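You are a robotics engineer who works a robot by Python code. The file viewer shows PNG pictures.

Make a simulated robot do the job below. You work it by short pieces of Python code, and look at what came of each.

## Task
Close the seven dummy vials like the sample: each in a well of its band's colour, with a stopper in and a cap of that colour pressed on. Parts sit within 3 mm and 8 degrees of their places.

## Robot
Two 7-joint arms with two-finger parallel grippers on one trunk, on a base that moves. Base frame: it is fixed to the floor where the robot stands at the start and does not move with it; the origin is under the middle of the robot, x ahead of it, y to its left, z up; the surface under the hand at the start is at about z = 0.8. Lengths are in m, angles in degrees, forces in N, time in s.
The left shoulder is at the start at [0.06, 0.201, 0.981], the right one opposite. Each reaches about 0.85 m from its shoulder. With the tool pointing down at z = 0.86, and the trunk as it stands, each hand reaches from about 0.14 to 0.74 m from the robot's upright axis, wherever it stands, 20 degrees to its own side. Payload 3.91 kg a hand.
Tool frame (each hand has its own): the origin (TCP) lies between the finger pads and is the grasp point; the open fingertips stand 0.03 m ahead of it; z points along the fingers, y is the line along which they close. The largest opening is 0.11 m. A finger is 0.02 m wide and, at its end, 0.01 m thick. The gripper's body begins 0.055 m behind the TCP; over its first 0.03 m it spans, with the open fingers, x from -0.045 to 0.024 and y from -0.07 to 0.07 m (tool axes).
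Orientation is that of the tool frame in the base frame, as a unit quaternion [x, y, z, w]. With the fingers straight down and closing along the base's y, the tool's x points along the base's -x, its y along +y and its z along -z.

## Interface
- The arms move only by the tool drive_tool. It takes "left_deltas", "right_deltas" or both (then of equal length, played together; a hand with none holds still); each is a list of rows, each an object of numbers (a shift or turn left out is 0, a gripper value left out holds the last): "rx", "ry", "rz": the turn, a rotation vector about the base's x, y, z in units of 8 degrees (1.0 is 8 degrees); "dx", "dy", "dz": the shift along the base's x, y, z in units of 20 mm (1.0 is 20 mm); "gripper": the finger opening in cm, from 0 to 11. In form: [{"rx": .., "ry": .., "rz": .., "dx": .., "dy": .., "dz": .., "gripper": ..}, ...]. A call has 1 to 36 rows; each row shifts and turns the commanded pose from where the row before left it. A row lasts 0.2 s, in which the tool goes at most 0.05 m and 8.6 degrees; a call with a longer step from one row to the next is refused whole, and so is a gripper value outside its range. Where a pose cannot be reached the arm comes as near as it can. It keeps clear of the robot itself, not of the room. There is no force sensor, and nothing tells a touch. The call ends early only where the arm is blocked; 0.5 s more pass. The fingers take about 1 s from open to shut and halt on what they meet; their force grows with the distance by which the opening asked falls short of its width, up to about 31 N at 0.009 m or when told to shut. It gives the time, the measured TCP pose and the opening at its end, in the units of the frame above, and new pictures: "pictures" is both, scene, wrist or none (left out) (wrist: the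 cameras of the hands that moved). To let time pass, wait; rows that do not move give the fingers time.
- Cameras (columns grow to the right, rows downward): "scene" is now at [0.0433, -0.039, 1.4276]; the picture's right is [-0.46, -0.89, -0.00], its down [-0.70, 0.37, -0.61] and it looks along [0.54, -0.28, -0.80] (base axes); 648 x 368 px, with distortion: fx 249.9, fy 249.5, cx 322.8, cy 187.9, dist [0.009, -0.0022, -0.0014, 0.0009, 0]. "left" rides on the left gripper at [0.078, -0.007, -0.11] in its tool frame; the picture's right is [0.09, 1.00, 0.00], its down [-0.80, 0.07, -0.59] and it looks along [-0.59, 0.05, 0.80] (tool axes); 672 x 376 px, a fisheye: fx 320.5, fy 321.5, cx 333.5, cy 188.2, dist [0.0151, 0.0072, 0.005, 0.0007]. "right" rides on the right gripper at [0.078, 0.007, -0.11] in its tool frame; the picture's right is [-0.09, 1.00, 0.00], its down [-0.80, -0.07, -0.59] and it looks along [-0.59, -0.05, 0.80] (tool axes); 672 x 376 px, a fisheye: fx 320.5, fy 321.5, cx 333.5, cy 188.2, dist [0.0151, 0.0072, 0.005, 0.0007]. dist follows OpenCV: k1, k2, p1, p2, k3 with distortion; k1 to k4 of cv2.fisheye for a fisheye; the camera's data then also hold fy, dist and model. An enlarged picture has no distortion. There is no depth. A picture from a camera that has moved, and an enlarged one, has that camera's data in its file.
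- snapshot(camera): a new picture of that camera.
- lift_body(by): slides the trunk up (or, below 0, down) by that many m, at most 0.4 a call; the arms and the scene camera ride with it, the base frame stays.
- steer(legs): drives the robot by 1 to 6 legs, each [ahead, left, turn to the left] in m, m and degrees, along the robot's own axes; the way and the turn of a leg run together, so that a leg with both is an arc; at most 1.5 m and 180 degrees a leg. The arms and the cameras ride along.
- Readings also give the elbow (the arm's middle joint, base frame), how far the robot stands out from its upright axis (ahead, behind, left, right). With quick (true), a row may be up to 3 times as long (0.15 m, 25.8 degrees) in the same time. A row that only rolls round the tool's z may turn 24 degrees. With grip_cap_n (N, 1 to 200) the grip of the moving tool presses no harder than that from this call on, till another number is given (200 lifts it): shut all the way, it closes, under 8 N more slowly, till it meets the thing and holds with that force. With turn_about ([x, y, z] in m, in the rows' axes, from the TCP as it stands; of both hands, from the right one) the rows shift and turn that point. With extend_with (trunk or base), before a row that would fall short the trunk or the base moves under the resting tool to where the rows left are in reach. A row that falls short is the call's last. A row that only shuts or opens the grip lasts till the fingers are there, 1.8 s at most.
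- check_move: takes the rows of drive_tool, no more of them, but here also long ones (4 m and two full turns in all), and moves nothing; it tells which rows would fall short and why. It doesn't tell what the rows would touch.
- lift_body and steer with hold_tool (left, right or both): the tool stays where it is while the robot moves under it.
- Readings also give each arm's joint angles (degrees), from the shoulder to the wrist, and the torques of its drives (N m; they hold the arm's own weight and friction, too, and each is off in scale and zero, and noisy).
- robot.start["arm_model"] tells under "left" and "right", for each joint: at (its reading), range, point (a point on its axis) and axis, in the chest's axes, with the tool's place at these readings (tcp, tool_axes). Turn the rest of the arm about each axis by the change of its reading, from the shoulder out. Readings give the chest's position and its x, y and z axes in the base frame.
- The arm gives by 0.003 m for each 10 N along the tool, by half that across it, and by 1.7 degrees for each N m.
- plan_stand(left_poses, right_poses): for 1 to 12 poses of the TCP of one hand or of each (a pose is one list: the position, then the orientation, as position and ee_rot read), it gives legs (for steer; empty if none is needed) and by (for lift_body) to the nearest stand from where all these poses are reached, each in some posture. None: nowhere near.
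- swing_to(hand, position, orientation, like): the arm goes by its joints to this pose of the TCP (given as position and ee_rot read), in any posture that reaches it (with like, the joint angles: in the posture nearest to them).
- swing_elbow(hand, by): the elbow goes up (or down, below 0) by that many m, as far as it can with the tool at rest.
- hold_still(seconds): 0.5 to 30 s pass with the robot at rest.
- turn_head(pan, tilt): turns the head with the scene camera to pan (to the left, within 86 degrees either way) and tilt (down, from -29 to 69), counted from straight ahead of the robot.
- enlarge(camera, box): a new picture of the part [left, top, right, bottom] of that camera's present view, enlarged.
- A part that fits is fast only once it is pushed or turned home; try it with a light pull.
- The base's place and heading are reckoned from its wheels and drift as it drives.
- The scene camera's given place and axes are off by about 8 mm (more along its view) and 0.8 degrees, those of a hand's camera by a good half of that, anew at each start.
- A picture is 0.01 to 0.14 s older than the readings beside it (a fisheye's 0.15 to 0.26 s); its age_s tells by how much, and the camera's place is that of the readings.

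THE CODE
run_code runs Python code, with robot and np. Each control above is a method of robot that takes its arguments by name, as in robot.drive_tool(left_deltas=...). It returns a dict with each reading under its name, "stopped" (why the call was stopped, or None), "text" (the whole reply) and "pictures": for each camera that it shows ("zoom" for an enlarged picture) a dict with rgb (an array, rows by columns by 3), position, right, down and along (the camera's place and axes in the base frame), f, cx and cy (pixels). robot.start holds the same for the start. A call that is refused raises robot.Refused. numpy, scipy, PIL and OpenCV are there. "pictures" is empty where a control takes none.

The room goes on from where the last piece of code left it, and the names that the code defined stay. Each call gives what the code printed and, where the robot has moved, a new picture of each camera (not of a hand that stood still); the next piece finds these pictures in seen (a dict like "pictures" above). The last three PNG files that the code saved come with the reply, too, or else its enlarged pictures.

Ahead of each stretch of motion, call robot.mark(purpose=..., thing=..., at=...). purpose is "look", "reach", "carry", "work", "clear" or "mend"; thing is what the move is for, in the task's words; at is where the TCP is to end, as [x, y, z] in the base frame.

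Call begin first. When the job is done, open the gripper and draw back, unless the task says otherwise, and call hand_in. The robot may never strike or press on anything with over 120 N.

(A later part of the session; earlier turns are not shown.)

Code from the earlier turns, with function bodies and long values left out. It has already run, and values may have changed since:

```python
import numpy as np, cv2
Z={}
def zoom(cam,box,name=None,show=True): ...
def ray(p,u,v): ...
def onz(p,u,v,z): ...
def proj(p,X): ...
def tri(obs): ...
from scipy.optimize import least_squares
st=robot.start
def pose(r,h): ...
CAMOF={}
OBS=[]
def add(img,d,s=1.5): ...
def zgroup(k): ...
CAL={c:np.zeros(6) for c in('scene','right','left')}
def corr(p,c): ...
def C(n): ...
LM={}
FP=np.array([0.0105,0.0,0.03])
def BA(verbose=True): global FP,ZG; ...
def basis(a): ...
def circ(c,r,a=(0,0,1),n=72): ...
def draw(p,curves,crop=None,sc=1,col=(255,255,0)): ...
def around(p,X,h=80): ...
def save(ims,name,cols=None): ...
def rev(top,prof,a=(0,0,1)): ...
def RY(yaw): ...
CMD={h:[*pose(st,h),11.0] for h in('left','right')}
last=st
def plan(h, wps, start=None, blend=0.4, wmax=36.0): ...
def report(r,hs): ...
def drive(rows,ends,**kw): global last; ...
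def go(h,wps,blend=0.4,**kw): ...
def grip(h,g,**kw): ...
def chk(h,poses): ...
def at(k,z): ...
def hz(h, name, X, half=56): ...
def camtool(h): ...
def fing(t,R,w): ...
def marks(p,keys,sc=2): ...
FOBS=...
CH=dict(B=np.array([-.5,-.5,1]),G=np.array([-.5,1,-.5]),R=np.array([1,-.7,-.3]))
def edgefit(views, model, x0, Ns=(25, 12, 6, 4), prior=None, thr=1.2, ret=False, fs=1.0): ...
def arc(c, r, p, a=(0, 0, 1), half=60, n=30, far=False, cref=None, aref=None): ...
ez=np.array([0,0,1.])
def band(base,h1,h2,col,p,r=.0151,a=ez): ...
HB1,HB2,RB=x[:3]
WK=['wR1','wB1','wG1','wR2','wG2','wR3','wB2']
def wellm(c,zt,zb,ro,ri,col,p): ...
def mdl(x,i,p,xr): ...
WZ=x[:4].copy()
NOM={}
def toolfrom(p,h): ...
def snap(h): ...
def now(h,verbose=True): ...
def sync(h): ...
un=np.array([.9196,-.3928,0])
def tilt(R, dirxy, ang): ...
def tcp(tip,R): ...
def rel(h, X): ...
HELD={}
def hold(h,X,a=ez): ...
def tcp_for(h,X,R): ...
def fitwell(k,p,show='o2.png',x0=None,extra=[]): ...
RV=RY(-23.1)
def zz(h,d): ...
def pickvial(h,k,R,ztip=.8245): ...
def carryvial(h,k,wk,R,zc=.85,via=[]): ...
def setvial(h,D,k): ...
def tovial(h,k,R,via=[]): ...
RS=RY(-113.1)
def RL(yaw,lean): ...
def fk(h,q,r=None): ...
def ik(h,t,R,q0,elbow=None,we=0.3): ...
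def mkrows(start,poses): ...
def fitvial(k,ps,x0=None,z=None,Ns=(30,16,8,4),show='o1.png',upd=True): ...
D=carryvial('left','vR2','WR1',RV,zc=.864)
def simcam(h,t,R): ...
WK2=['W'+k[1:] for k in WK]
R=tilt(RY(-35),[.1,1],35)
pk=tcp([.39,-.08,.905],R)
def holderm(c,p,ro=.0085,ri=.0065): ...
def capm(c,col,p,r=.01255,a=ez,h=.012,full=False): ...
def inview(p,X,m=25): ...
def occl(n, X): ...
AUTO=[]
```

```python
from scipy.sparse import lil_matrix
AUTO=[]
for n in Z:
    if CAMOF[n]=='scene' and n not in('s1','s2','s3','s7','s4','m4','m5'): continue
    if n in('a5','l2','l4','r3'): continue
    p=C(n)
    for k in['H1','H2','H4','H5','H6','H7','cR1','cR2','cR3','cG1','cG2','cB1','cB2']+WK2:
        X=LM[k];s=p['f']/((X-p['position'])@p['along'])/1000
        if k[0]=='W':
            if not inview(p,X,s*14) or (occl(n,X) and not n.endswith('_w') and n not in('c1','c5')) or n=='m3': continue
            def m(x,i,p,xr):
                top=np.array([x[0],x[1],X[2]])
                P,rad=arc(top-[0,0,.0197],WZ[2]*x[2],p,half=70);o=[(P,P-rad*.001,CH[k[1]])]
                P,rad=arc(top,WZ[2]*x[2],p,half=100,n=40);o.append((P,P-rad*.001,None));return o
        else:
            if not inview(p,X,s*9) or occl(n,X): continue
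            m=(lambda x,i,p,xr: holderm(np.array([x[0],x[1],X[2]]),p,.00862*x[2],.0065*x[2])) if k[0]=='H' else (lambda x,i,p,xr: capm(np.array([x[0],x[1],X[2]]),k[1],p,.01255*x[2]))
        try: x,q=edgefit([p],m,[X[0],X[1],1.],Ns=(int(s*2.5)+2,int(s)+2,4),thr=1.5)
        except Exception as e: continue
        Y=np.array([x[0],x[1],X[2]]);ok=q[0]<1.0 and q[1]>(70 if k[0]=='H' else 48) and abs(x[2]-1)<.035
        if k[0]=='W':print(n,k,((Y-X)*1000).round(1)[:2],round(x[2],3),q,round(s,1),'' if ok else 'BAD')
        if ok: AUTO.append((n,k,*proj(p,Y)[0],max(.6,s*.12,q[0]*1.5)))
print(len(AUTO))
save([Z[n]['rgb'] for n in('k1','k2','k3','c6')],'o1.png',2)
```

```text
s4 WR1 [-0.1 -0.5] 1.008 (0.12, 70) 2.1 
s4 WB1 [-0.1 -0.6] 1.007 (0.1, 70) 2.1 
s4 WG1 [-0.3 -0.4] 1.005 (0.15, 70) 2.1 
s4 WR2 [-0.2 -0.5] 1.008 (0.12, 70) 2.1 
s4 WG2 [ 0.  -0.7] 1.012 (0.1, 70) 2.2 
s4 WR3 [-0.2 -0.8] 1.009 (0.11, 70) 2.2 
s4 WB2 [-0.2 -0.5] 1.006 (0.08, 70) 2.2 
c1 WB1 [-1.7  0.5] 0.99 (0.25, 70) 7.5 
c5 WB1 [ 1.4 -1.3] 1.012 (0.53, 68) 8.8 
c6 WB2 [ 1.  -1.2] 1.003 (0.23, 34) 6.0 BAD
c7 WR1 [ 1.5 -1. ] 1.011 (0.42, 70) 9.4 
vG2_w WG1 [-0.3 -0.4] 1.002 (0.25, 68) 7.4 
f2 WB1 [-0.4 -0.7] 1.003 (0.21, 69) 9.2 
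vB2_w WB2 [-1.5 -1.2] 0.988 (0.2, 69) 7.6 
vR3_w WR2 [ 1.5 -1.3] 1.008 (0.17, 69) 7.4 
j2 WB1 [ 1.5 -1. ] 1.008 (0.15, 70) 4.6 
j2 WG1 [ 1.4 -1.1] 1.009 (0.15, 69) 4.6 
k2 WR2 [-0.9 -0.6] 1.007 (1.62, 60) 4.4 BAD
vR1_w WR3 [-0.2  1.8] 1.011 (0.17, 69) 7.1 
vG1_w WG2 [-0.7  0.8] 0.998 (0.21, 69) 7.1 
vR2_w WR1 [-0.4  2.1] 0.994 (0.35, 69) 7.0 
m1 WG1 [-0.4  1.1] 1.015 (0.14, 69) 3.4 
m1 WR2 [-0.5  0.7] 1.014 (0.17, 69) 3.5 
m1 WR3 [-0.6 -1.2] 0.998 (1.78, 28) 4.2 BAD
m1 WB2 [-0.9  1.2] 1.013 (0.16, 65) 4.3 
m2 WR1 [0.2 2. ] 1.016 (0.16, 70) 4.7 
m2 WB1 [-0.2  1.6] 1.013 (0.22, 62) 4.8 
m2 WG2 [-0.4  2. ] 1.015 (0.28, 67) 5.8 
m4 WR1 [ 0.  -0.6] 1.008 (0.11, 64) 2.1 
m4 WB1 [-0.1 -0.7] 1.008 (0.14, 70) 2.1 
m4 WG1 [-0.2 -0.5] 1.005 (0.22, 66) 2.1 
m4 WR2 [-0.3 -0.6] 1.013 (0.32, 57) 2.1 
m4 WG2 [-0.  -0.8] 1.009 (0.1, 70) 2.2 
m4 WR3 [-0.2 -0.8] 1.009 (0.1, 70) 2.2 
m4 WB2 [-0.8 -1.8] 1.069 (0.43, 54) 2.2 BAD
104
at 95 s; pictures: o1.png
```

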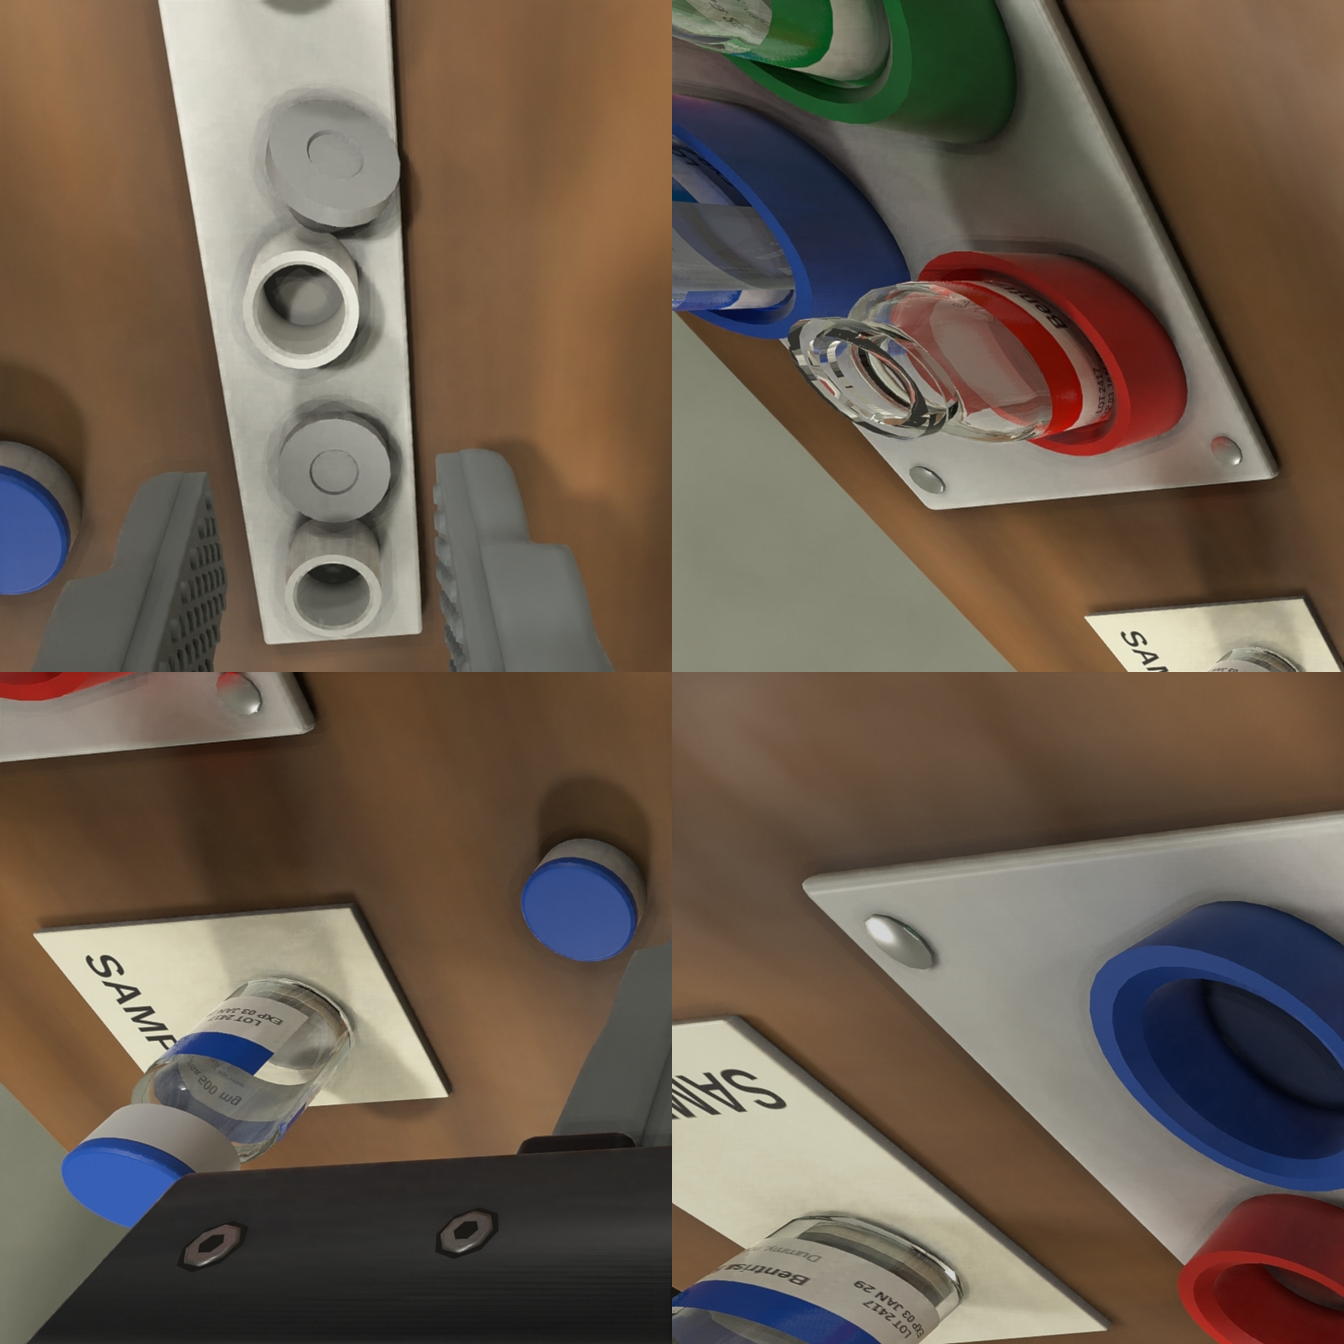

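```python
have={(a[0],a[1]) for a in AUTO}
OBS[:]=[o for o in OBS if (o[0],o[1]) not in have and not(o[0]=='s4' and o[1][0]=='w')]
OBS[:]=[(o[0],'W'+o[1][1:],*o[2:4],2.) if o[1][0]=='w' else ((*o[:4],o[4]*2) if o[1][0]=='c' and o[1][1] in 'RGB' else o) for o in OBS]+AUTO
add('k2',dict(sc_d=(554,451),sc_c=(255,479),pl_d=(603,473),pl_c=(258,508)),3)
add('k1',dict(st2=(266,643),S7=(333,471)),2);add('k3',dict(sc_d=(238,22)),3);add('c6',dict(sc_c=(226,269),pl_c=(132,214)),3)
add('c3',dict(H7=(169,480),H6=(363,469),S7=(266,463),st2=(79,400)),2);add('c4',dict(H1=(211,443),st1=(314,317),st3=(277,418)),2)
add('m3',dict(pl_c=(212,58),sc_c=(236,88),H7=(451,548),H6=(513,569),H5=(578,595),st2=(438,493),cR3=(548,656)),1.5)
FOBS+=[('k1','right',.032,(1,-1),206,472),('k1','right',.032,(1,1),437,453)]
_zg=zgroup
def zgroup(k): return 'zW' if k[0]=='W' else _zg(k)
VN={}
def vkey(n): return (CAMOF[n],*np.round(Z[n]['position'],4))
def BA2():
    global FP,ZG
    names=sorted({o[1] for o in OBS});groups=sorted({zgroup(k) for k in names}-{None})
    imgs=sorted({o[0] for o in OBS});by={n:[o for o in OBS if o[0]==n] for n in imgs}
    vk=sorted({vkey(n) for n in imgs});vi={n:vk.index(vkey(n)) for n in imgs}
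    x0=np.concatenate([CAL['scene'],CAL['right'],CAL['left'],FP,[np.mean([LM[k][2] for k in names if zgroup(k)==g]) for g in groups]]+[VN.get(k,np.zeros(6)) for k in vk]+[LM[k] for k in names])
    nv=21+len(groups);n0=nv+6*len(vk);idx={k:i for i,k in enumerate(names)}
    gi=[(idx[k],groups.index(zgroup(k))) for k in names if zgroup(k)]
    FT={f[0]:toolfrom(Z[f[0]],f[1]) for f in FOBS}
    def res(x,det=False):
        cal=dict(scene=x[:6],right=x[6:12],left=x[12:18]);fp=x[18:21];L=x[n0:].reshape(-1,3);V=x[nv:n0].reshape(-1,6);r=[];D=[]
        for n in imgs:
            p=corr(Z[n],cal[CAMOF[n]]+V[vi[n]]);o=by[n]
            e=(proj(p,L[[idx[a[1]] for a in o]])-np.array([a[2:4] for a in o]))/np.array([[a[4]] for a in o])
            r.append(e.ravel())
            if det:D+=[(n,a[1],ee.round(1).tolist()) for a,ee in zip(o,e)]
        for n,h,w,(sx,sy),u,v in FOBS:
            t,R=FT[n];e=(proj(corr(Z[n],cal[h]),t+R@np.array([sx*fp[0],sy*(w/2+fp[1]),fp[2]]))[0]-[u,v])/3
            r.append(e)
            if det:D.append((n,(sx,sy),e.round(1).tolist()))
        r.append(np.array([L[i,2]-x[21+g] for i,g in gi])/0.0002)
        r.append(x[:6]/np.array([.005,.005,.008,.008,.008,.008]))
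        for a in(6,12): r.append(x[a:a+6]/np.array([.003,.003,.006,.005,.005,.005]))
        r.append((fp-[0.01,0.0005,0.03])/[.001,.001,.0004])
        r.append((V/np.array([.0007]*3+[.0015]*3)).ravel())
        return D if det else np.concatenate(r)
    s=least_squares(res,x0,loss='soft_l1',x_scale=0.001,max_nfev=25)
    x=s.x;CAL.update(scene=x[:6],right=x[6:12],left=x[12:18]);FP=x[18:21]
    for k in names: LM[k]=x[n0:].reshape(-1,3)[idx[k]]
    for k,v in zip(vk,x[nv:n0].reshape(-1,6)): VN[k]=v
    ZG=dict(zip(groups,x[21:nv].round(4)))
    sd=np.sqrt(np.diag(np.linalg.inv(s.jac.T@s.jac)))
    print('cost',s.cost,len(s.fun))
    for i,c in enumerate(CAL):print(c,(CAL[c][:3]*1000).round(1),np.degrees(CAL[c][3:]).round(2),'sd',(sd[6*i:6*i+3]*1000).round(1),np.degrees(sd[6*i+3:6*i+6]).round(2))
    print(FP,{k:float(v) for k,v in ZG.items()})
    print([d for d in res(x,True) if np.abs(d[2]).max()>2])
    for k in vk: print(k[0],np.array(k[1:]),(VN[k][:3]*1000).round(1),np.degrees(VN[k][3:]).round(2))
def CV(n): return corr(Z[n],CAL[CAMOF[n]]+VN.get(vkey(n),np.zeros(6)))
import time;t0=time.time();BA2();print(time.time()-t0)
for k in LM:
    if k[0] in 'HSWc': print(k,LM[k])
```

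```text
cost 68.08252021040089 673
scene [ 1.5  2.4 -3.3] [ 0.21  0.1  -0.32] sd [1.4 1.4 1.4] [0.12 0.11 0.09]
right [2.9 2.3 9.3] [ 0.25 -0.18 -0.31] sd [0.2 0.4 0.8] [0.11 0.07 0.07]
left [-3.8  5.4  1.3] [-0.55 -0.35 -0.22] sd [0.4 0.5 0.9] [0.13 0.1  0.09]
[0.0095 0.0007 0.03  ] {'zH': 0.8183, 'zS': 0.8136, 'zW': 0.8249, 'zbl': 0.8192, 'zc': 0.8111, 'zch': 0.8097, 'znut': 0.8162, 'zpin': 0.8443, 'zpl_': 0.8028, 'zsc_': 0.8051, 'zst': 0.8028}
[('m3', 'cR3', [0.6, 2.4])]
left [ 0.2014 -0.371   0.9977] [-1.4  0.4  0.1] [-0.02 -0.03 -0.01]
left [ 0.2261 -0.3166  0.9973] [-0.3  0.5  0.1] [-0.02 -0.01 -0.  ]
left [ 0.2835 -0.3082  0.9704] [-1.7  0.1  0.6] [-0.01 -0.01 -0.01]
left [ 0.2843 -0.3074  1.0002] [-1.5  0.6  0.1] [-0.02 -0.03 -0.01]
left [ 0.2982 -0.0371  1.1954] [ 0.6 -0.5 -0.2] [0.06 0.   0.04]
left [0.3286 0.0338 1.0017] [-0.2  0.1 -0.1] [-0.05 -0.01 -0.03]
right [ 0.1846 -0.4151  0.9959] [1.3 0.5 0.1] [-0.02  0.03  0.01]
right [ 0.2228 -0.4625  0.9998] [ 0.1 -1.4 -0.7] [ 0.04  0.01 -0.  ]
right [ 0.2394 -0.3392  0.9752] [ 0.2  1.3 -0.5] [-0.02 -0.04 -0.04]
right [ 0.2398 -0.3402  0.9477] [ 0.1 -1.3 -0.7] [0.03 0.01 0.02]
right [ 0.2455 -0.4064  0.9993] [ 0.3  0.  -0.4] [0.   0.02 0.  ]
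right [ 0.2622 -0.4268  1.1852] [ 0.1 -0.2 -0.1] [ 0.03 -0.03 -0.01]
right [ 0.3857 -0.5763  0.9637] [ 0.1 -0.9 -0.4] [0.02 0.   0.  ]
right [ 0.4025 -0.5074  0.9653] [ 1.  -0.2  0.9] [-0.01  0.   -0.01]
right [ 0.4037 -0.5051  1.0083] [-0.4  0.5 -0.1] [-0.01  0.06  0.01]
right [ 0.427  -0.544   0.9743] [-0.3  0.2  0.1] [ 0.01 -0.02  0.02]
right [ 0.4477 -0.2187  0.9664] [ 0.4 -0.   1.5] [-0.    0.04 -0.01]
right [ 0.4679 -0.3935  1.0159] [0.1 0.  1.2] [-0.02 -0.01  0.  ]
scene [ 0.0433 -0.039   1.4276] [ 0.1  0.  -0.1] [ 0.02 -0.01  0.01]
scene [ 0.0436 -0.0395  1.4278] [-0.1 -0.   0.1] [-0.01  0.01 -0.02]
35.21798586845398
H1 [ 0.4962 -0.3584  0.8184]
H2 [ 0.4767 -0.4045  0.8183]
H4 [ 0.4377 -0.4967  0.8183]
H5 [ 0.4182 -0.5427  0.8183]
H6 [ 0.3986 -0.5888  0.8183]
H7 [ 0.3791 -0.6349  0.8183]
S3 [ 0.4572 -0.4505  0.822 ]
S4 [ 0.449  -0.4803  0.8136]
S5 [ 0.426  -0.5215  0.8136]
S7 [ 0.3896 -0.6156  0.8136]
cB1 [ 0.4322 -0.3902  0.8111]
cB2 [ 0.3297 -0.5993  0.8111]
cG1 [ 0.5394 -0.3732  0.8111]
cG2 [ 0.6236 -0.2985  0.8111]
cR1 [ 0.5075 -0.3275  0.8111]
cR2 [ 0.4956 -0.4906  0.8111]
cR3 [ 0.4532 -0.6719  0.8111]
ch1 [ 0.4355 -0.2573  0.8097]
ch2 [ 0.5034 -0.0929  0.8097]
WR1 [ 0.3608 -0.3337  0.8249]
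WB1 [ 0.3373 -0.3889  0.8249]
WG1 [ 0.3139 -0.4442  0.8249]
WR2 [ 0.2905 -0.4994  0.8249]
WG2 [ 0.3011 -0.341   0.8249]
WR3 [ 0.2777 -0.3961  0.825 ]
WB2 [ 0.2543 -0.4516  0.8249]
at 95 s; pictures: none, as the robot has not moved
```

```python
ZT=0.7990
c1,e1=tri([(CV('a4'),313,38),(CV('s3'),230,157),(CV('r4'),366,366)]);c2,e2=tri([(CV('a4'),66,85),(CV('r4'),158,320)]);c6,e6=tri([(CV('r5'),427,416),(CV('k1'),335,155),(CV('c3'),456,458)])
print(c1,e1,c2,e2,c6,e6)
def axis(az,tl): az,tl=np.radians([az,tl]);return np.array([np.sin(tl)*np.cos(az),np.sin(tl)*np.sin(az),np.cos(tl)])
RF,TF=.0095,.003
def stopm(c,a,p,rf=RF,tf=TF,ring=True):
    o=[];vis=(p['position']-c)@a>0
    if vis:
        P,rad=arc(c,rf,p,a,half=178,n=50);o.append((P,P-rad*.001,None))
        P,rad=arc(c-a*tf,rf,p,a,half=70,n=20);o.append((P,P+a*.001,None))
    else:
        P,rad=arc(c,rf,p,a,half=70,n=50);o.append((P,P-rad*.001,None))
        P,rad=arc(c-a*tf,rf,p,a,half=100,n=20);o.append((P,P+a*.001,None))
    return o
def stopwire(c,a): return [circ(c,RF,a),circ(c-a*TF,RF,a),(circ(c,.0037,a),(0,255,255)),(circ(c-a*.0105,.0055,a),(255,0,255))]
ST={}
def fitstop(k,c0,az,tl,names,Ns=(14,8,5,3),show='o1.png',free=False):
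    ps=[CV(n) if isinstance(n,str) else n for n in names]
    m=lambda x,i,p,xr: stopm(x[:3],axis(x[3],x[4]),p,*(x[5:] if free else ()))
    x,q=edgefit(ps,m,[*c0,az,tl]+([RF,TF] if free else []),Ns=Ns,thr=1.)
    c,a=x[:3],axis(x[3],x[4]);print(k,x,q)
    ims=[]
    for p in ps:
        h=p['f']*.018/((c-p['position'])@p['along']);ims.append(draw(p,stopwire(c,a),around(p,c-a*.004,h),165/h))
    if show:save(ims,show,4)
    ST[k]=(c,a,x[3],x[4]);return x
def vs(c): return [n for n in Z if CAMOF[n]!='left' and n not in('a','b','s9','a5','r3','fr1','s8') and inview(CV(n),c,20) and not occl(n,c)]
for c in(c1,c2,c6):print(vs(c))
fitstop('S1',c1,62,55,[n for n in vs(c1)],show='o1.png',free=True)
fitstop('S2',c2,-65,55,[n for n in vs(c2)],show='o2.png',free=True)
fitstop('S6',c6,55,55,[n for n in vs(c6)],show='o3.png',free=True)
```

```text
[ 0.4914 -0.3896  0.8117] [0.3, 0.1, 0.3] [ 0.4794 -0.4245  0.8122] [0.0, 0.0] [ 0.4126 -0.5736  0.813 ] [0.4, 0.0, 0.5]
['s1', 's3', 's7', 'a4', 'd4', 'e4', 'i2', 'm5']
['s1', 's3', 's7', 'a4', 'd4', 'e4', 'i2', 'm5']
['s2', 'r1', 'r5', 'd2', 'e2', 'g2', 'k1', 'm5']
S1 [ 0.4907 -0.3904  0.8122 53.6964 45.8943  0.0097  0.0001] (0.7, 508)
S2 [  0.4796  -0.4246   0.8133 -64.3751  55.1254   0.0094   0.0034] (0.22, 554)
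S6 [ 0.4119 -0.5744  0.8121 49.6412 46.5752  0.0098  0.    ] (0.63, 550)
at 95 s; pictures: o1.png, o2.png, o3.png
```

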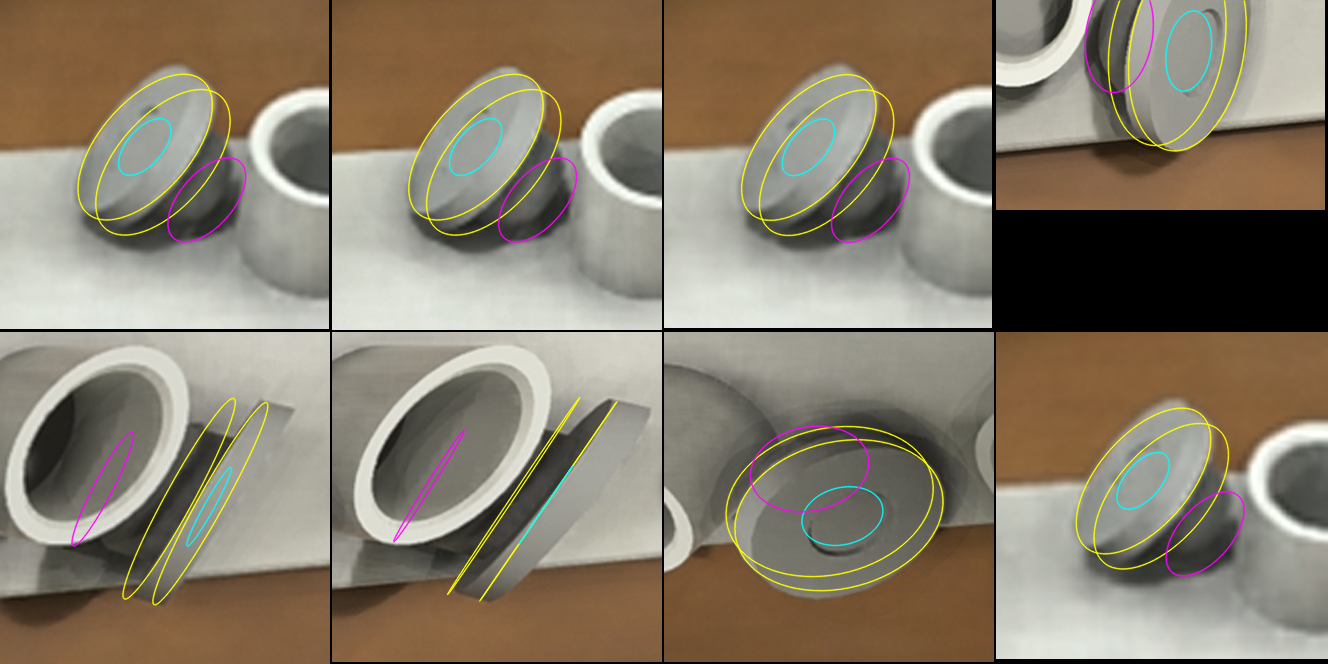

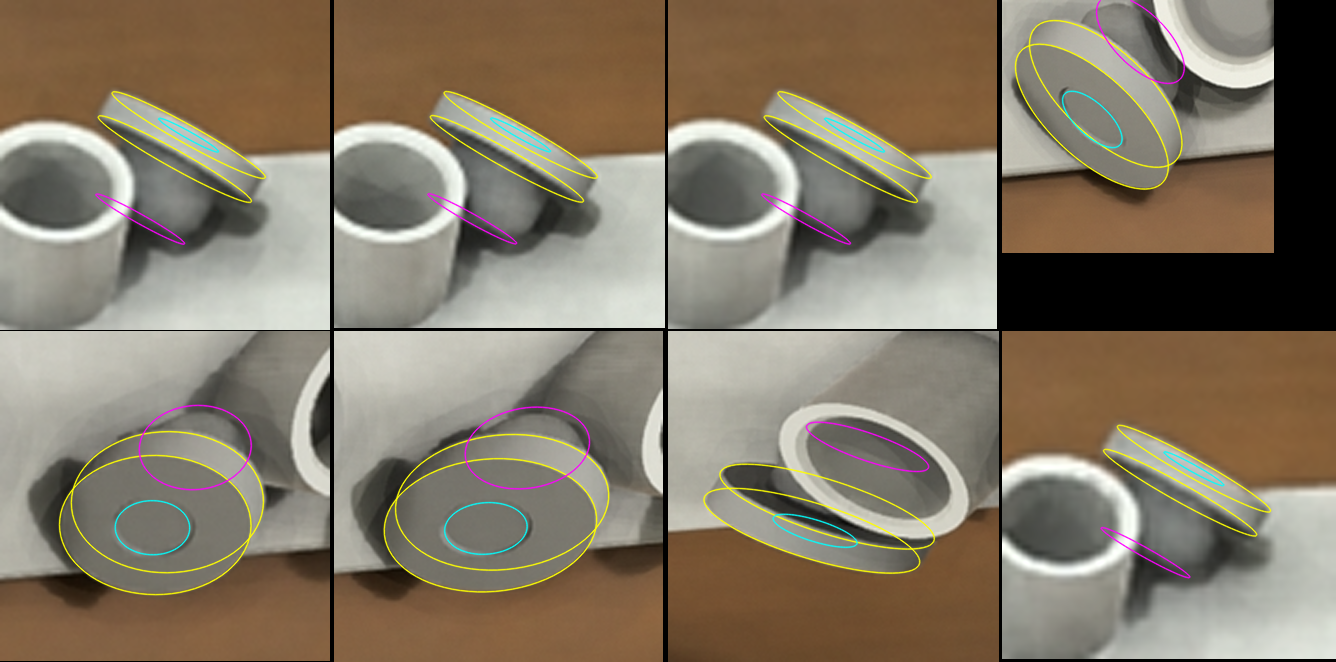

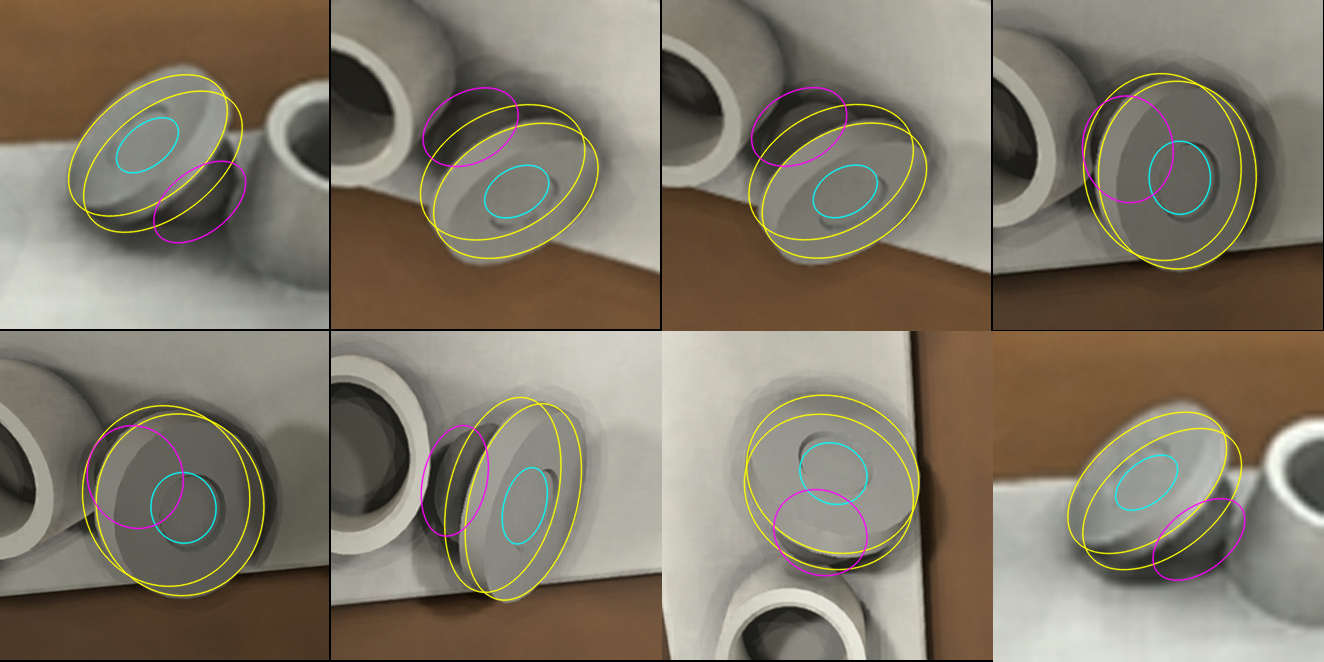

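```python
RF,TF=.0094,.0033
def stopm(c,a,p,rf=RF,tf=TF):
    o=[];vis=(p['position']-c)@a>0
    P,rad=arc(c,rf,p,a,half=85,n=30,far=vis);o.append((P,P-rad*.001,None))
    P,rad=arc(c-a*tf,rf,p,a,half=85,n=30,far=not vis);o.append((P,P+a*.001,None))
    return o
fitstop('S1',[.4915,-.3893,.8133],54,55,[n for n in vs(c1)],show='o1.png',Ns=(8,5,3))
fitstop('S2',ST['S2'][0],-64,55,[n for n in vs(c2)],show=None,Ns=(8,5,3))
fitstop('S6',[.4127,-.5735,.8133],50,55,[n for n in vs(c6)]+['c3'],show='o3.png',Ns=(8,5,3))
for k,hk in(('S1','H2'),('S2','H2'),('S6','H6')):
    c,a,az,tl=ST[k];d=LM[hk]-c;e=np.array([np.cos(np.radians(az)),np.sin(np.radians(az)),0]);f=np.cross(ez,e);print(k,'holder along',d@e*1000,'side',d@f*1000,'n',c@un)
for k in('S3','S4','S5','S7'):
    ps=[CV(n) for n in vs(LM[k])];x,q=edgefit(ps,lambda x,i,p,xr: stopm(x,ez,p),LM[k],Ns=(6,4,3),thr=1.);print(k,x,q,((x-LM[k])*1000).round(1),len(ps));ST[k]=(x,ez,0,0)
```

```text
S1 [ 0.4916 -0.3894  0.8133 47.3068 54.9936] (0.3, 452)
S2 [  0.4795  -0.4246   0.8136 -63.5173  53.5176] (0.54, 458)
S6 [ 0.4128 -0.5734  0.8133 44.2355 54.805 ] (0.31, 536)
S1 holder along -21.1814300335495 side 0.6315391983540426 n 0.6049795229877029
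S2 holder along -19.272994578477505 side 6.448360013845711 n 0.6077931113353812
S6 holder along -20.87538976464713 side -1.1680464838531628 n 0.6048422439231528
S3 [ 0.4572 -0.4506  0.822 ] (0.33, 357) [ 0.  -0.1 -0. ] 6
S4 [ 0.4491 -0.4803  0.8141] (0.34, 393) [0.1 0.  0.5] 7
S5 [ 0.4264 -0.5215  0.8144] (0.54, 234) [ 0.3 -0.   0.8] 4
S7 [ 0.3896 -0.6157  0.8143] (0.37, 440) [ 0.  -0.   0.7] 8
at 95 s; pictures: o1.png, o3.png
```

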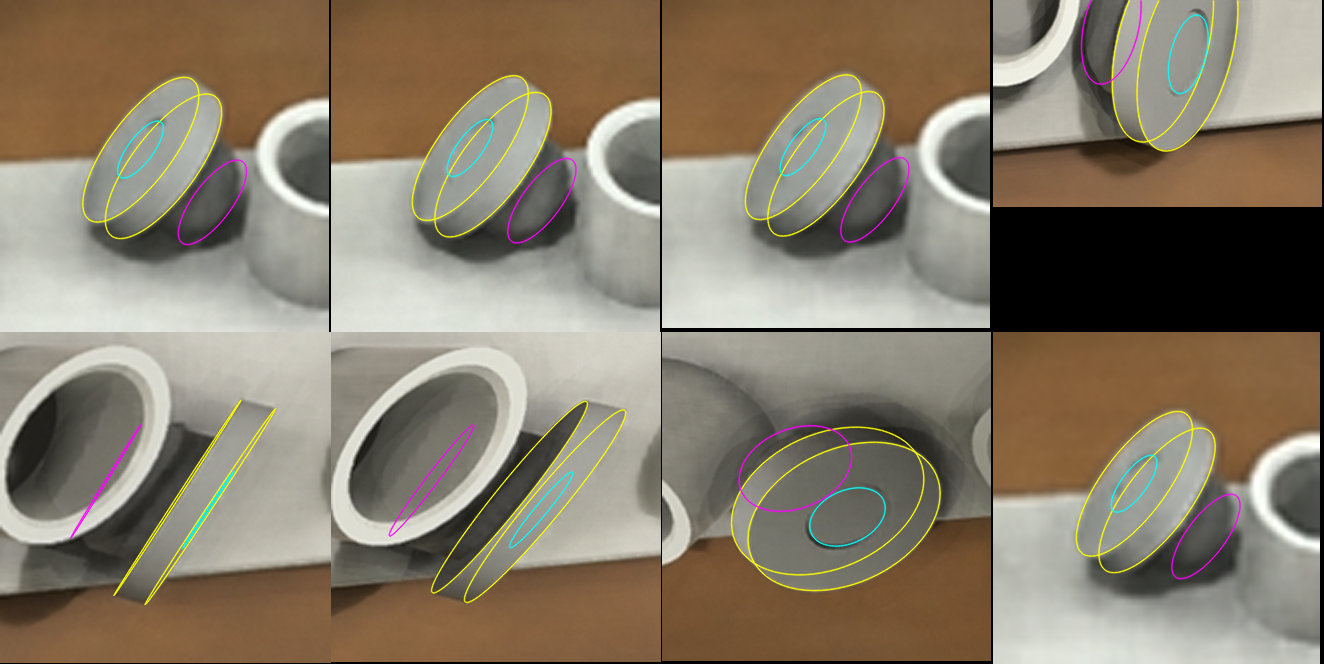

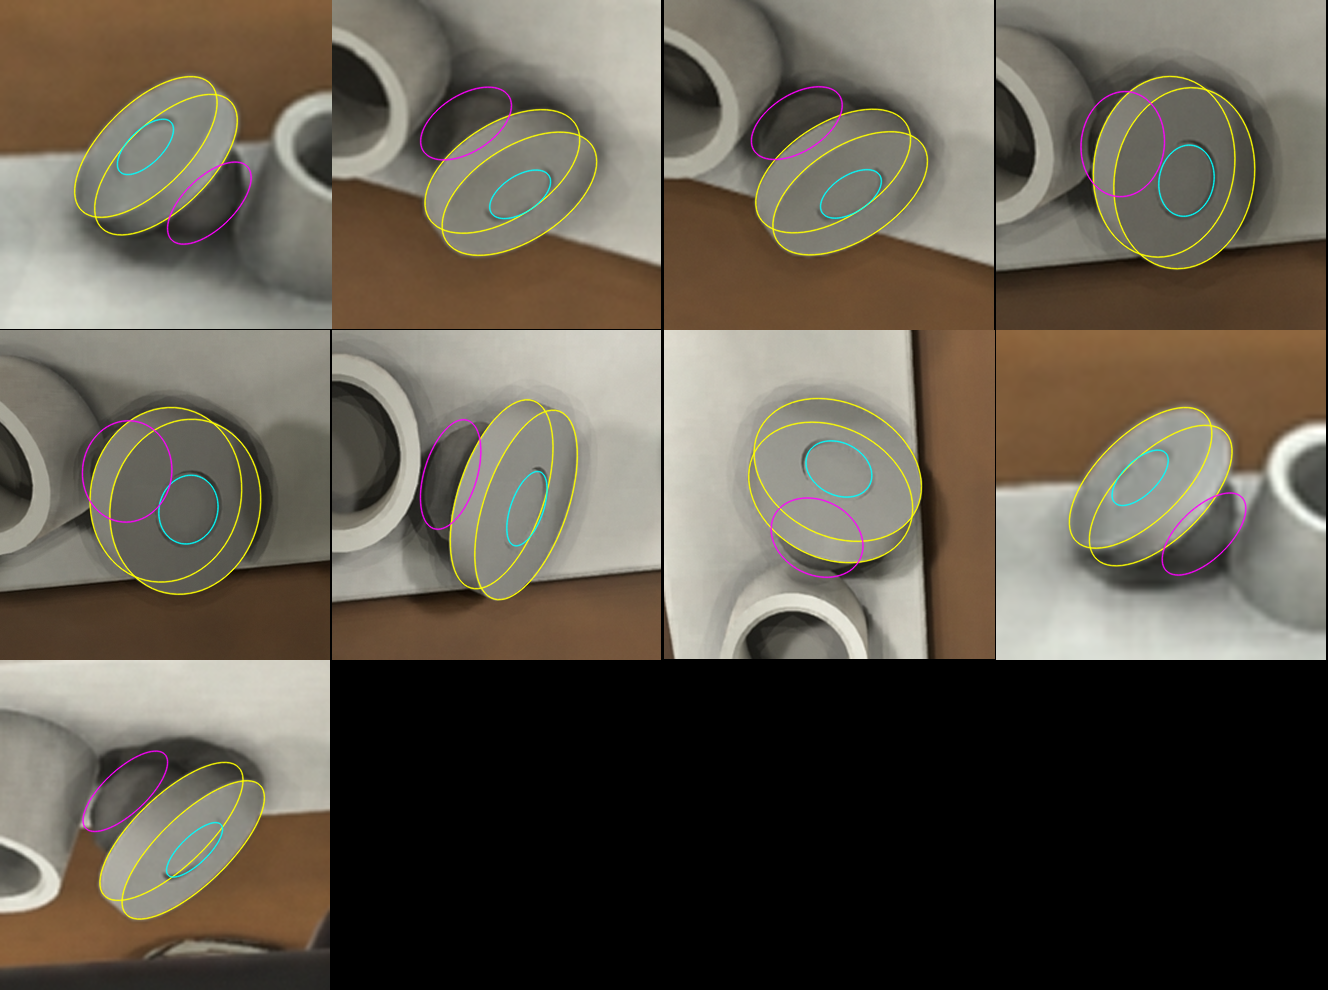

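```python
ZT=0.7997
for k in('S4','S5','S7'): ST[k][0][2]=.8142
def up(X,z): return np.array([X[0],X[1],z])
OFF=np.array([.0007,0.,0.0002])  # mean of measured minus commanded
c=ST['S7'][0]-OFF
robot.mark(purpose='reach',thing='stopper',at=up(c,.8397).tolist())
go('right',[(up(c,.915)+[-.03,-.008,0],RS,2.9,.2),(up(c,.885),RS,None,.12),(up(c,.856),RS,None,.07)]);now('right')
def locate(ps,keys,show=None):
    # shift of the camera that best fits fixed holders and wells; returns corrected pictures
    def m(x,i,p,xr):
        o=[]
        for k in keys:
            X=LM[k]-x[:3]
            if not inview(p,LM[k],5): continue
            if k[0]=='H': o+=holderm(X,p,RH,.0065)[:1]
            else:
                P,rad=arc(X-[0,0,HW],RW,p,half=70);o.append((P,P-rad*.001,CH[k[1]]))
                P,rad=arc(X,RW,p,half=100,n=40);o.append((P,P-rad*.001,None))
        return o
    x,q=edgefit(ps,m,np.zeros(3),Ns=(16,8,4),prior=lambda x:x/.0008,thr=1.5)
    print('camera shift',(x*1000).round(2),q);out=[]
    for p in ps: p=dict(p);p['position']=p['position']+x;out.append(p)
    return out,x
RH,RW,HW=.00865,.02042,.0197
def fitst(p,c0,a=ez,wz=.0005,Ns=(18,8,4)):
    c0=np.array(c0);x,q=edgefit(p if isinstance(p,list) else [p],lambda x,i,p,xr: stopm(x,a,p),c0,Ns=Ns,thr=.8,prior=lambda x:(x[2:]-c0[2])/wz*3)
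    print('stopper',x,((x-c0)*1000).round(2),q);return x
p=hz('right','n1',ST['S7'][0],60)
(p,),sh=locate([p],['H6','H7'])
x=fitst(p,ST['S7'][0])
t,R=toolfrom(snap('right'),'right');t=t+sh
print('in tool',R.T@(x-t)*1000)
save(draw(p,stopwire(x,ez)+fing(t,R,.029)+[circ(LM[k],RH) for k in('H6','H7')],sc=1.3),'o1.png')
```

```text
right t=97.4 pos [ 0.3907 -0.6148  0.8571] err mm [1.8 0.9 1.1] rot err [-0.29 -0.19 -0.16] w 0.0288 q [15.5, 44.5, -61.3, 70.0, 31.3, 66.7, 43.5] tau [-3.69, -15.24, -2.75, -4.66, 0.04, -0.08, -0.01]
cam-tcp [ 0.39   -0.615   0.8578] vs cmd [1.  0.7 1.8] [-0.23  0.   -0.07] reading-cam [ 0.7  0.2 -0.7] [-0.05 -0.19 -0.08]
camera shift [ 0.05 -0.28  0.36] (0.64, 85)
stopper [ 0.3874 -0.6195  0.8063] [-2.21 -3.85 -7.87] (1.24, 57)
in tool [-4.7132 -0.8034 51.8265]
at 97 s; pictures: scene, right, o1.png
```

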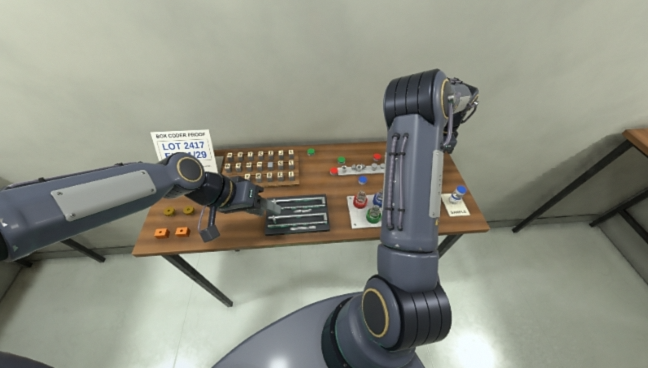

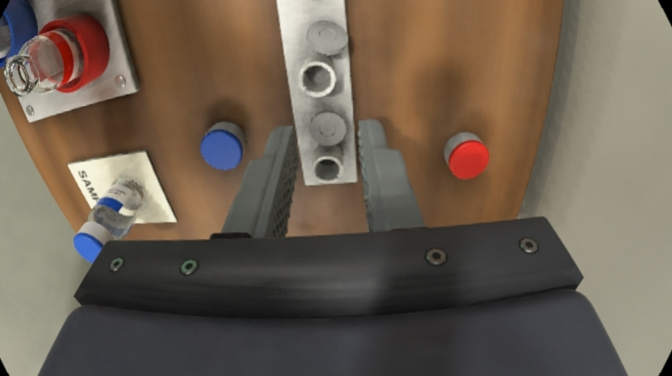

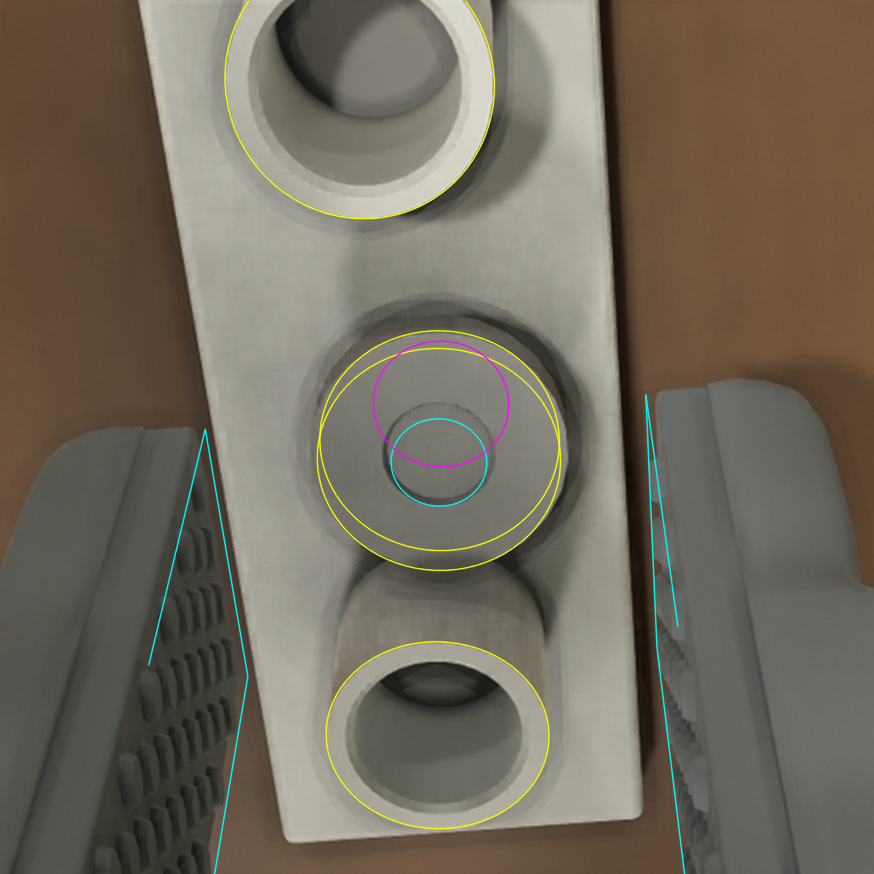

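```python
def topm(c,a,p,rr=.00395):
    P,rad=arc(c,RF,p,a,half=178,n=60);o=[(P,P-rad*.001,None)]
    P,rad=arc(c,rr,p,a,half=178,n=40);o.append((P,P-rad*.001,None))
    return o
def fitst(p,c0,a=ez,wz=.0002,Ns=(8,5,3),m=topm):
    c0=np.array(c0);x,q=edgefit(p if isinstance(p,list) else [p],lambda x,i,p,xr: m(x,a,p),c0,Ns=Ns,thr=.6,prior=lambda x:np.repeat((x[2:]-c0[2])/wz/5,25))
    print('stopper',x,((x-c0)*1000).round(2),q);return x
print(onz(p,439/1.3,452/1.3,.8142)-ST['S7'][0])
x=fitst(p,ST['S7'][0]);print('in tool',R.T@(x-t)*1000)
def stopwire(c,a): return [circ(c,RF,a),(circ(c,.00395,a),(0,255,255)),(circ(c-a*.0105,.0055,a),(255,0,255))]
save(draw(p,stopwire(x,ez),around(p,x,150),3),'o1.png')
```

```text
[0.0002 0.0002 0.    ]
stopper [ 0.3898 -0.6155  0.8146] [0.15 0.19 0.37] (0.37, 125)
in tool [-0.0979 -0.2117 43.574 ]
at 97 s; pictures: o1.png
```

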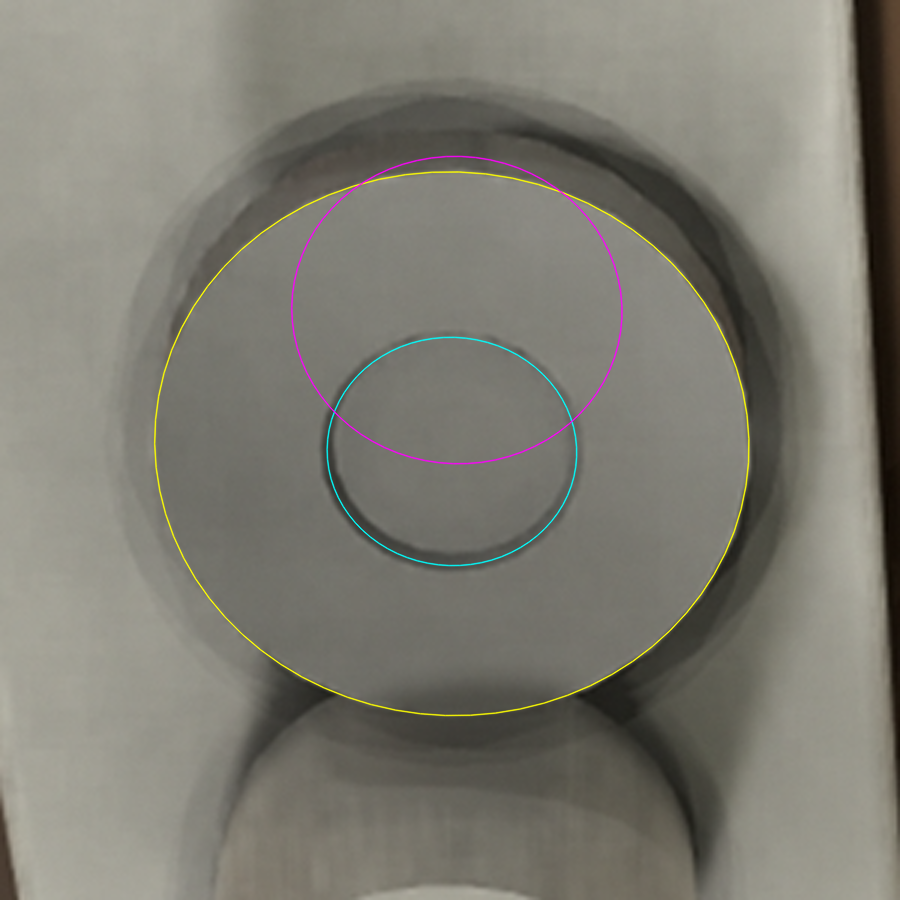

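```python
def look_st(k,name,keys,a=ez,half=60,show='o1.png'):
    p=hz('right',name,ST[k][0],half);(p,),sh=locate([p],keys)
    x=fitst(p,ST[k][0],a);t,R=toolfrom(snap('right'),'right');t=t+sh
    loc=R.T@(x-t);print('in tool',loc*1000,'tcp-cmd',(t-CMD['right'][0])*1000)
    save(draw(p,stopwire(x,a)+fing(t,R,last['right_width'])+[circ(LM[j],RH) for j in keys],sc=1.2),show)
    return x,t,R,loc
loc=R.T@(x-t)
go('right',[(CMD['right'][0]+R@(loc-[0,0,.0253]),RS,None,.04)])
x,t,R,loc=look_st('S7','n2',['H6','H7'],half=70)
```

```text
right t=98.8 pos [ 0.3899 -0.6151  0.8385] err mm [1.2 0.6 0.8] rot err [-0.13 -0.22  0.  ] w 0.0288 q [16.7, 45.8, -60.1, 70.9, 32.2, 64.4, 42.7] tau [-3.7, -15.02, -2.71, -5.07, 0.11, 0.04, 0.04]
camera shift [-0.35 -0.47 -0.07] (0.55, 91)
stopper [ 0.3898 -0.6154  0.8145] [0.18 0.24 0.33] (0.33, 125)
in tool [ 0.556   0.785  23.1168] tcp-cmd [ 0.2284  0.1982 -0.0756]
at 99 s; pictures: scene, right, o1.png
```

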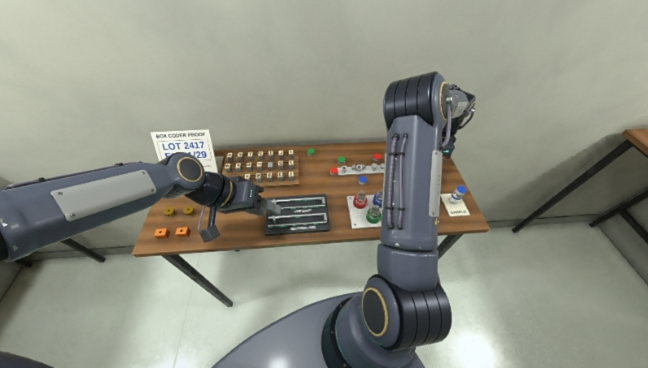

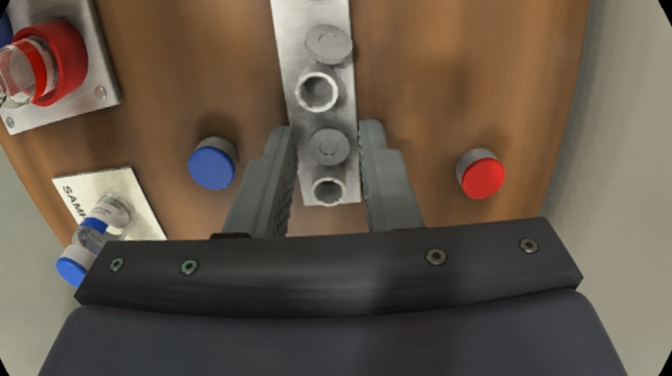

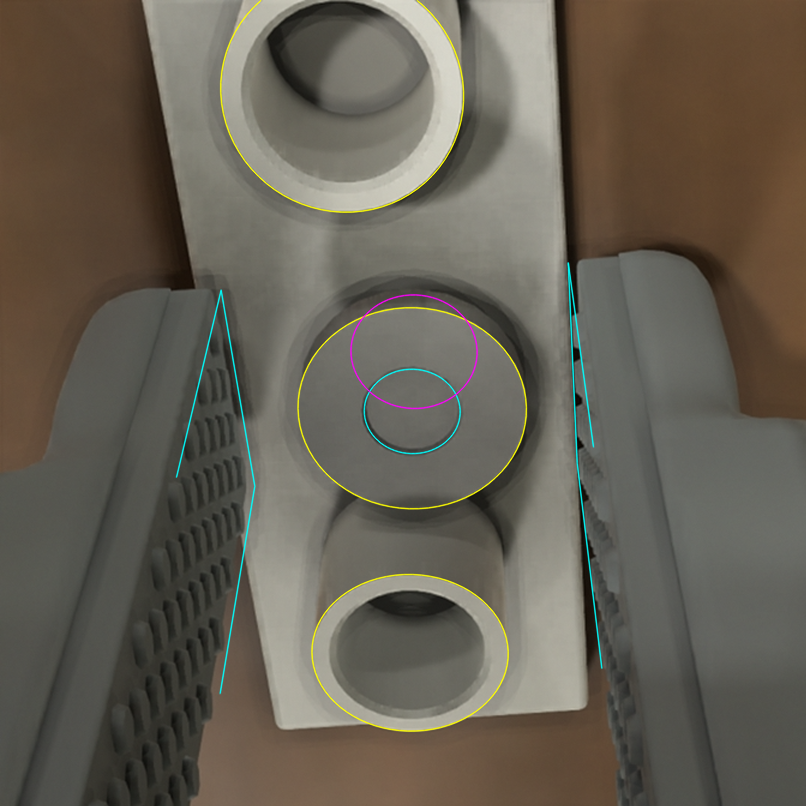

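```python
rows=[dict(dz=.095,gripper=2.9),dict(gripper=0.)]
drive({'right':rows},{'right':[CMD['right'][0]+[0,0,.0019],RS,0.]},grip_cap_n=12)
x,t,R,loc=look_st('S7','n3',['H6','H7'],half=70)
```

```text
right t=100.4 pos [ 0.3895 -0.6148  0.8404] err mm [0.8 0.9 0.8] rot err [0.1  0.06 0.  ] w 0.0181 q [16.6, 45.7, -60.2, 70.6, 32.0, 65.0, 43.0] tau [-4.32, -15.57, -3.11, -4.56, -0.03, 0.03, 0.07]
camera shift [-0.46 -0.9  -1.43] (0.59, 94)
stopper [ 0.3893 -0.6159  0.8144] [-0.33 -0.21  0.22] (0.68, 122)
in tool [ 0.2508  0.2426 24.3462] tcp-cmd [ 0.3773 -0.2837 -0.859 ]
at 100 s; pictures: scene, right, o1.png
```

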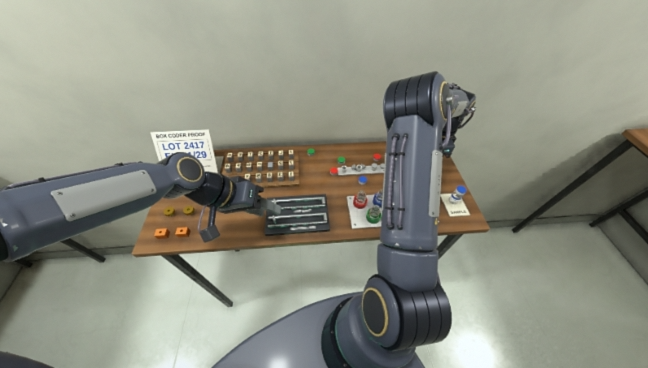

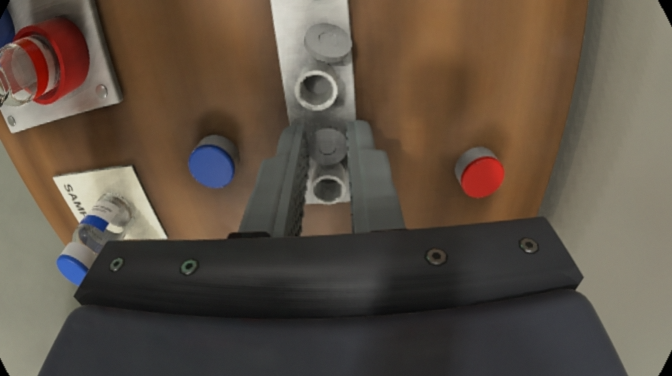

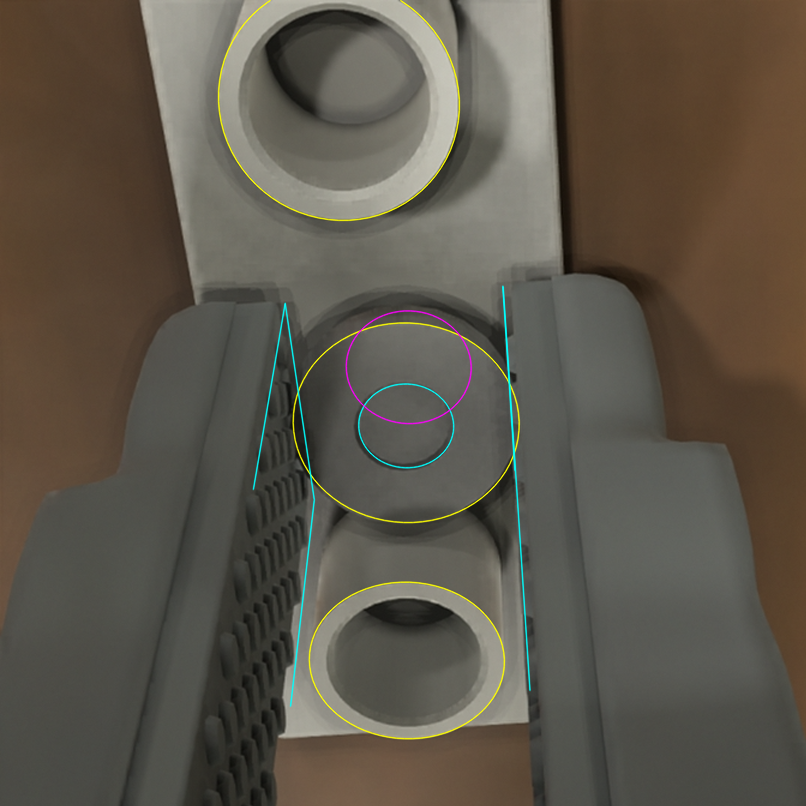

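```python
HELD['right']=(loc.copy(),R.T@ez)
VW={'WB1':['f2','j2','m2','m3','m4'],'WG1':['j2','m1','m3','m4'],'WB2':['m1','m3'],'WR2':['k2','m1','m3','m4'],'WR3':['m1','m3','m4'],'WG2':['m2','m3','m4'],'WR1':['m2','m3','m4']}
VL={};ims=[]
for k,ns in VW.items():
    ps=[CV(n) for n in ns]
    m=lambda x,i,p,xr: band(x,HB1,HB2,k[1],p,RB)
    x,q=edgefit(ps,m,at(k,.8047),(10,6,4,3),thr=4,prior=lambda x:np.repeat((x[2:]-.8047)/.001,9));print(k,((x-at(k,.8047))*1000).round(1),q);VL[k]=up(x,.8577)
    for p in ps[-3:]:
        h=p['f']*.03/((x-p['position'])@p['along']);ims.append(draw(p,[c[0] for c in m(x,0,p,x)]+[(circ(x+ez*.053,.01),(0,255,255))],around(p,x+ez*.04,h),115/h))
save(ims,'o1.png',6)
```

```text
WB1 [-0.1  0.4  0.2] (0.41, 307)
WG1 [-0.   0.3  0.2] (0.3, 243)
WB2 [-0.3  0.1  0.3] (0.27, 112)
WR2 [ 0.9  0.2 -0. ] (0.46, 220)
WR3 [-0.3  0.8  0.3] (0.27, 179)
WG2 [-0.6  0.9  0.5] (0.34, 127)
WR1 [-0.9 -0.1  0.5] (0.26, 123)
at 100 s; pictures: o1.png
```

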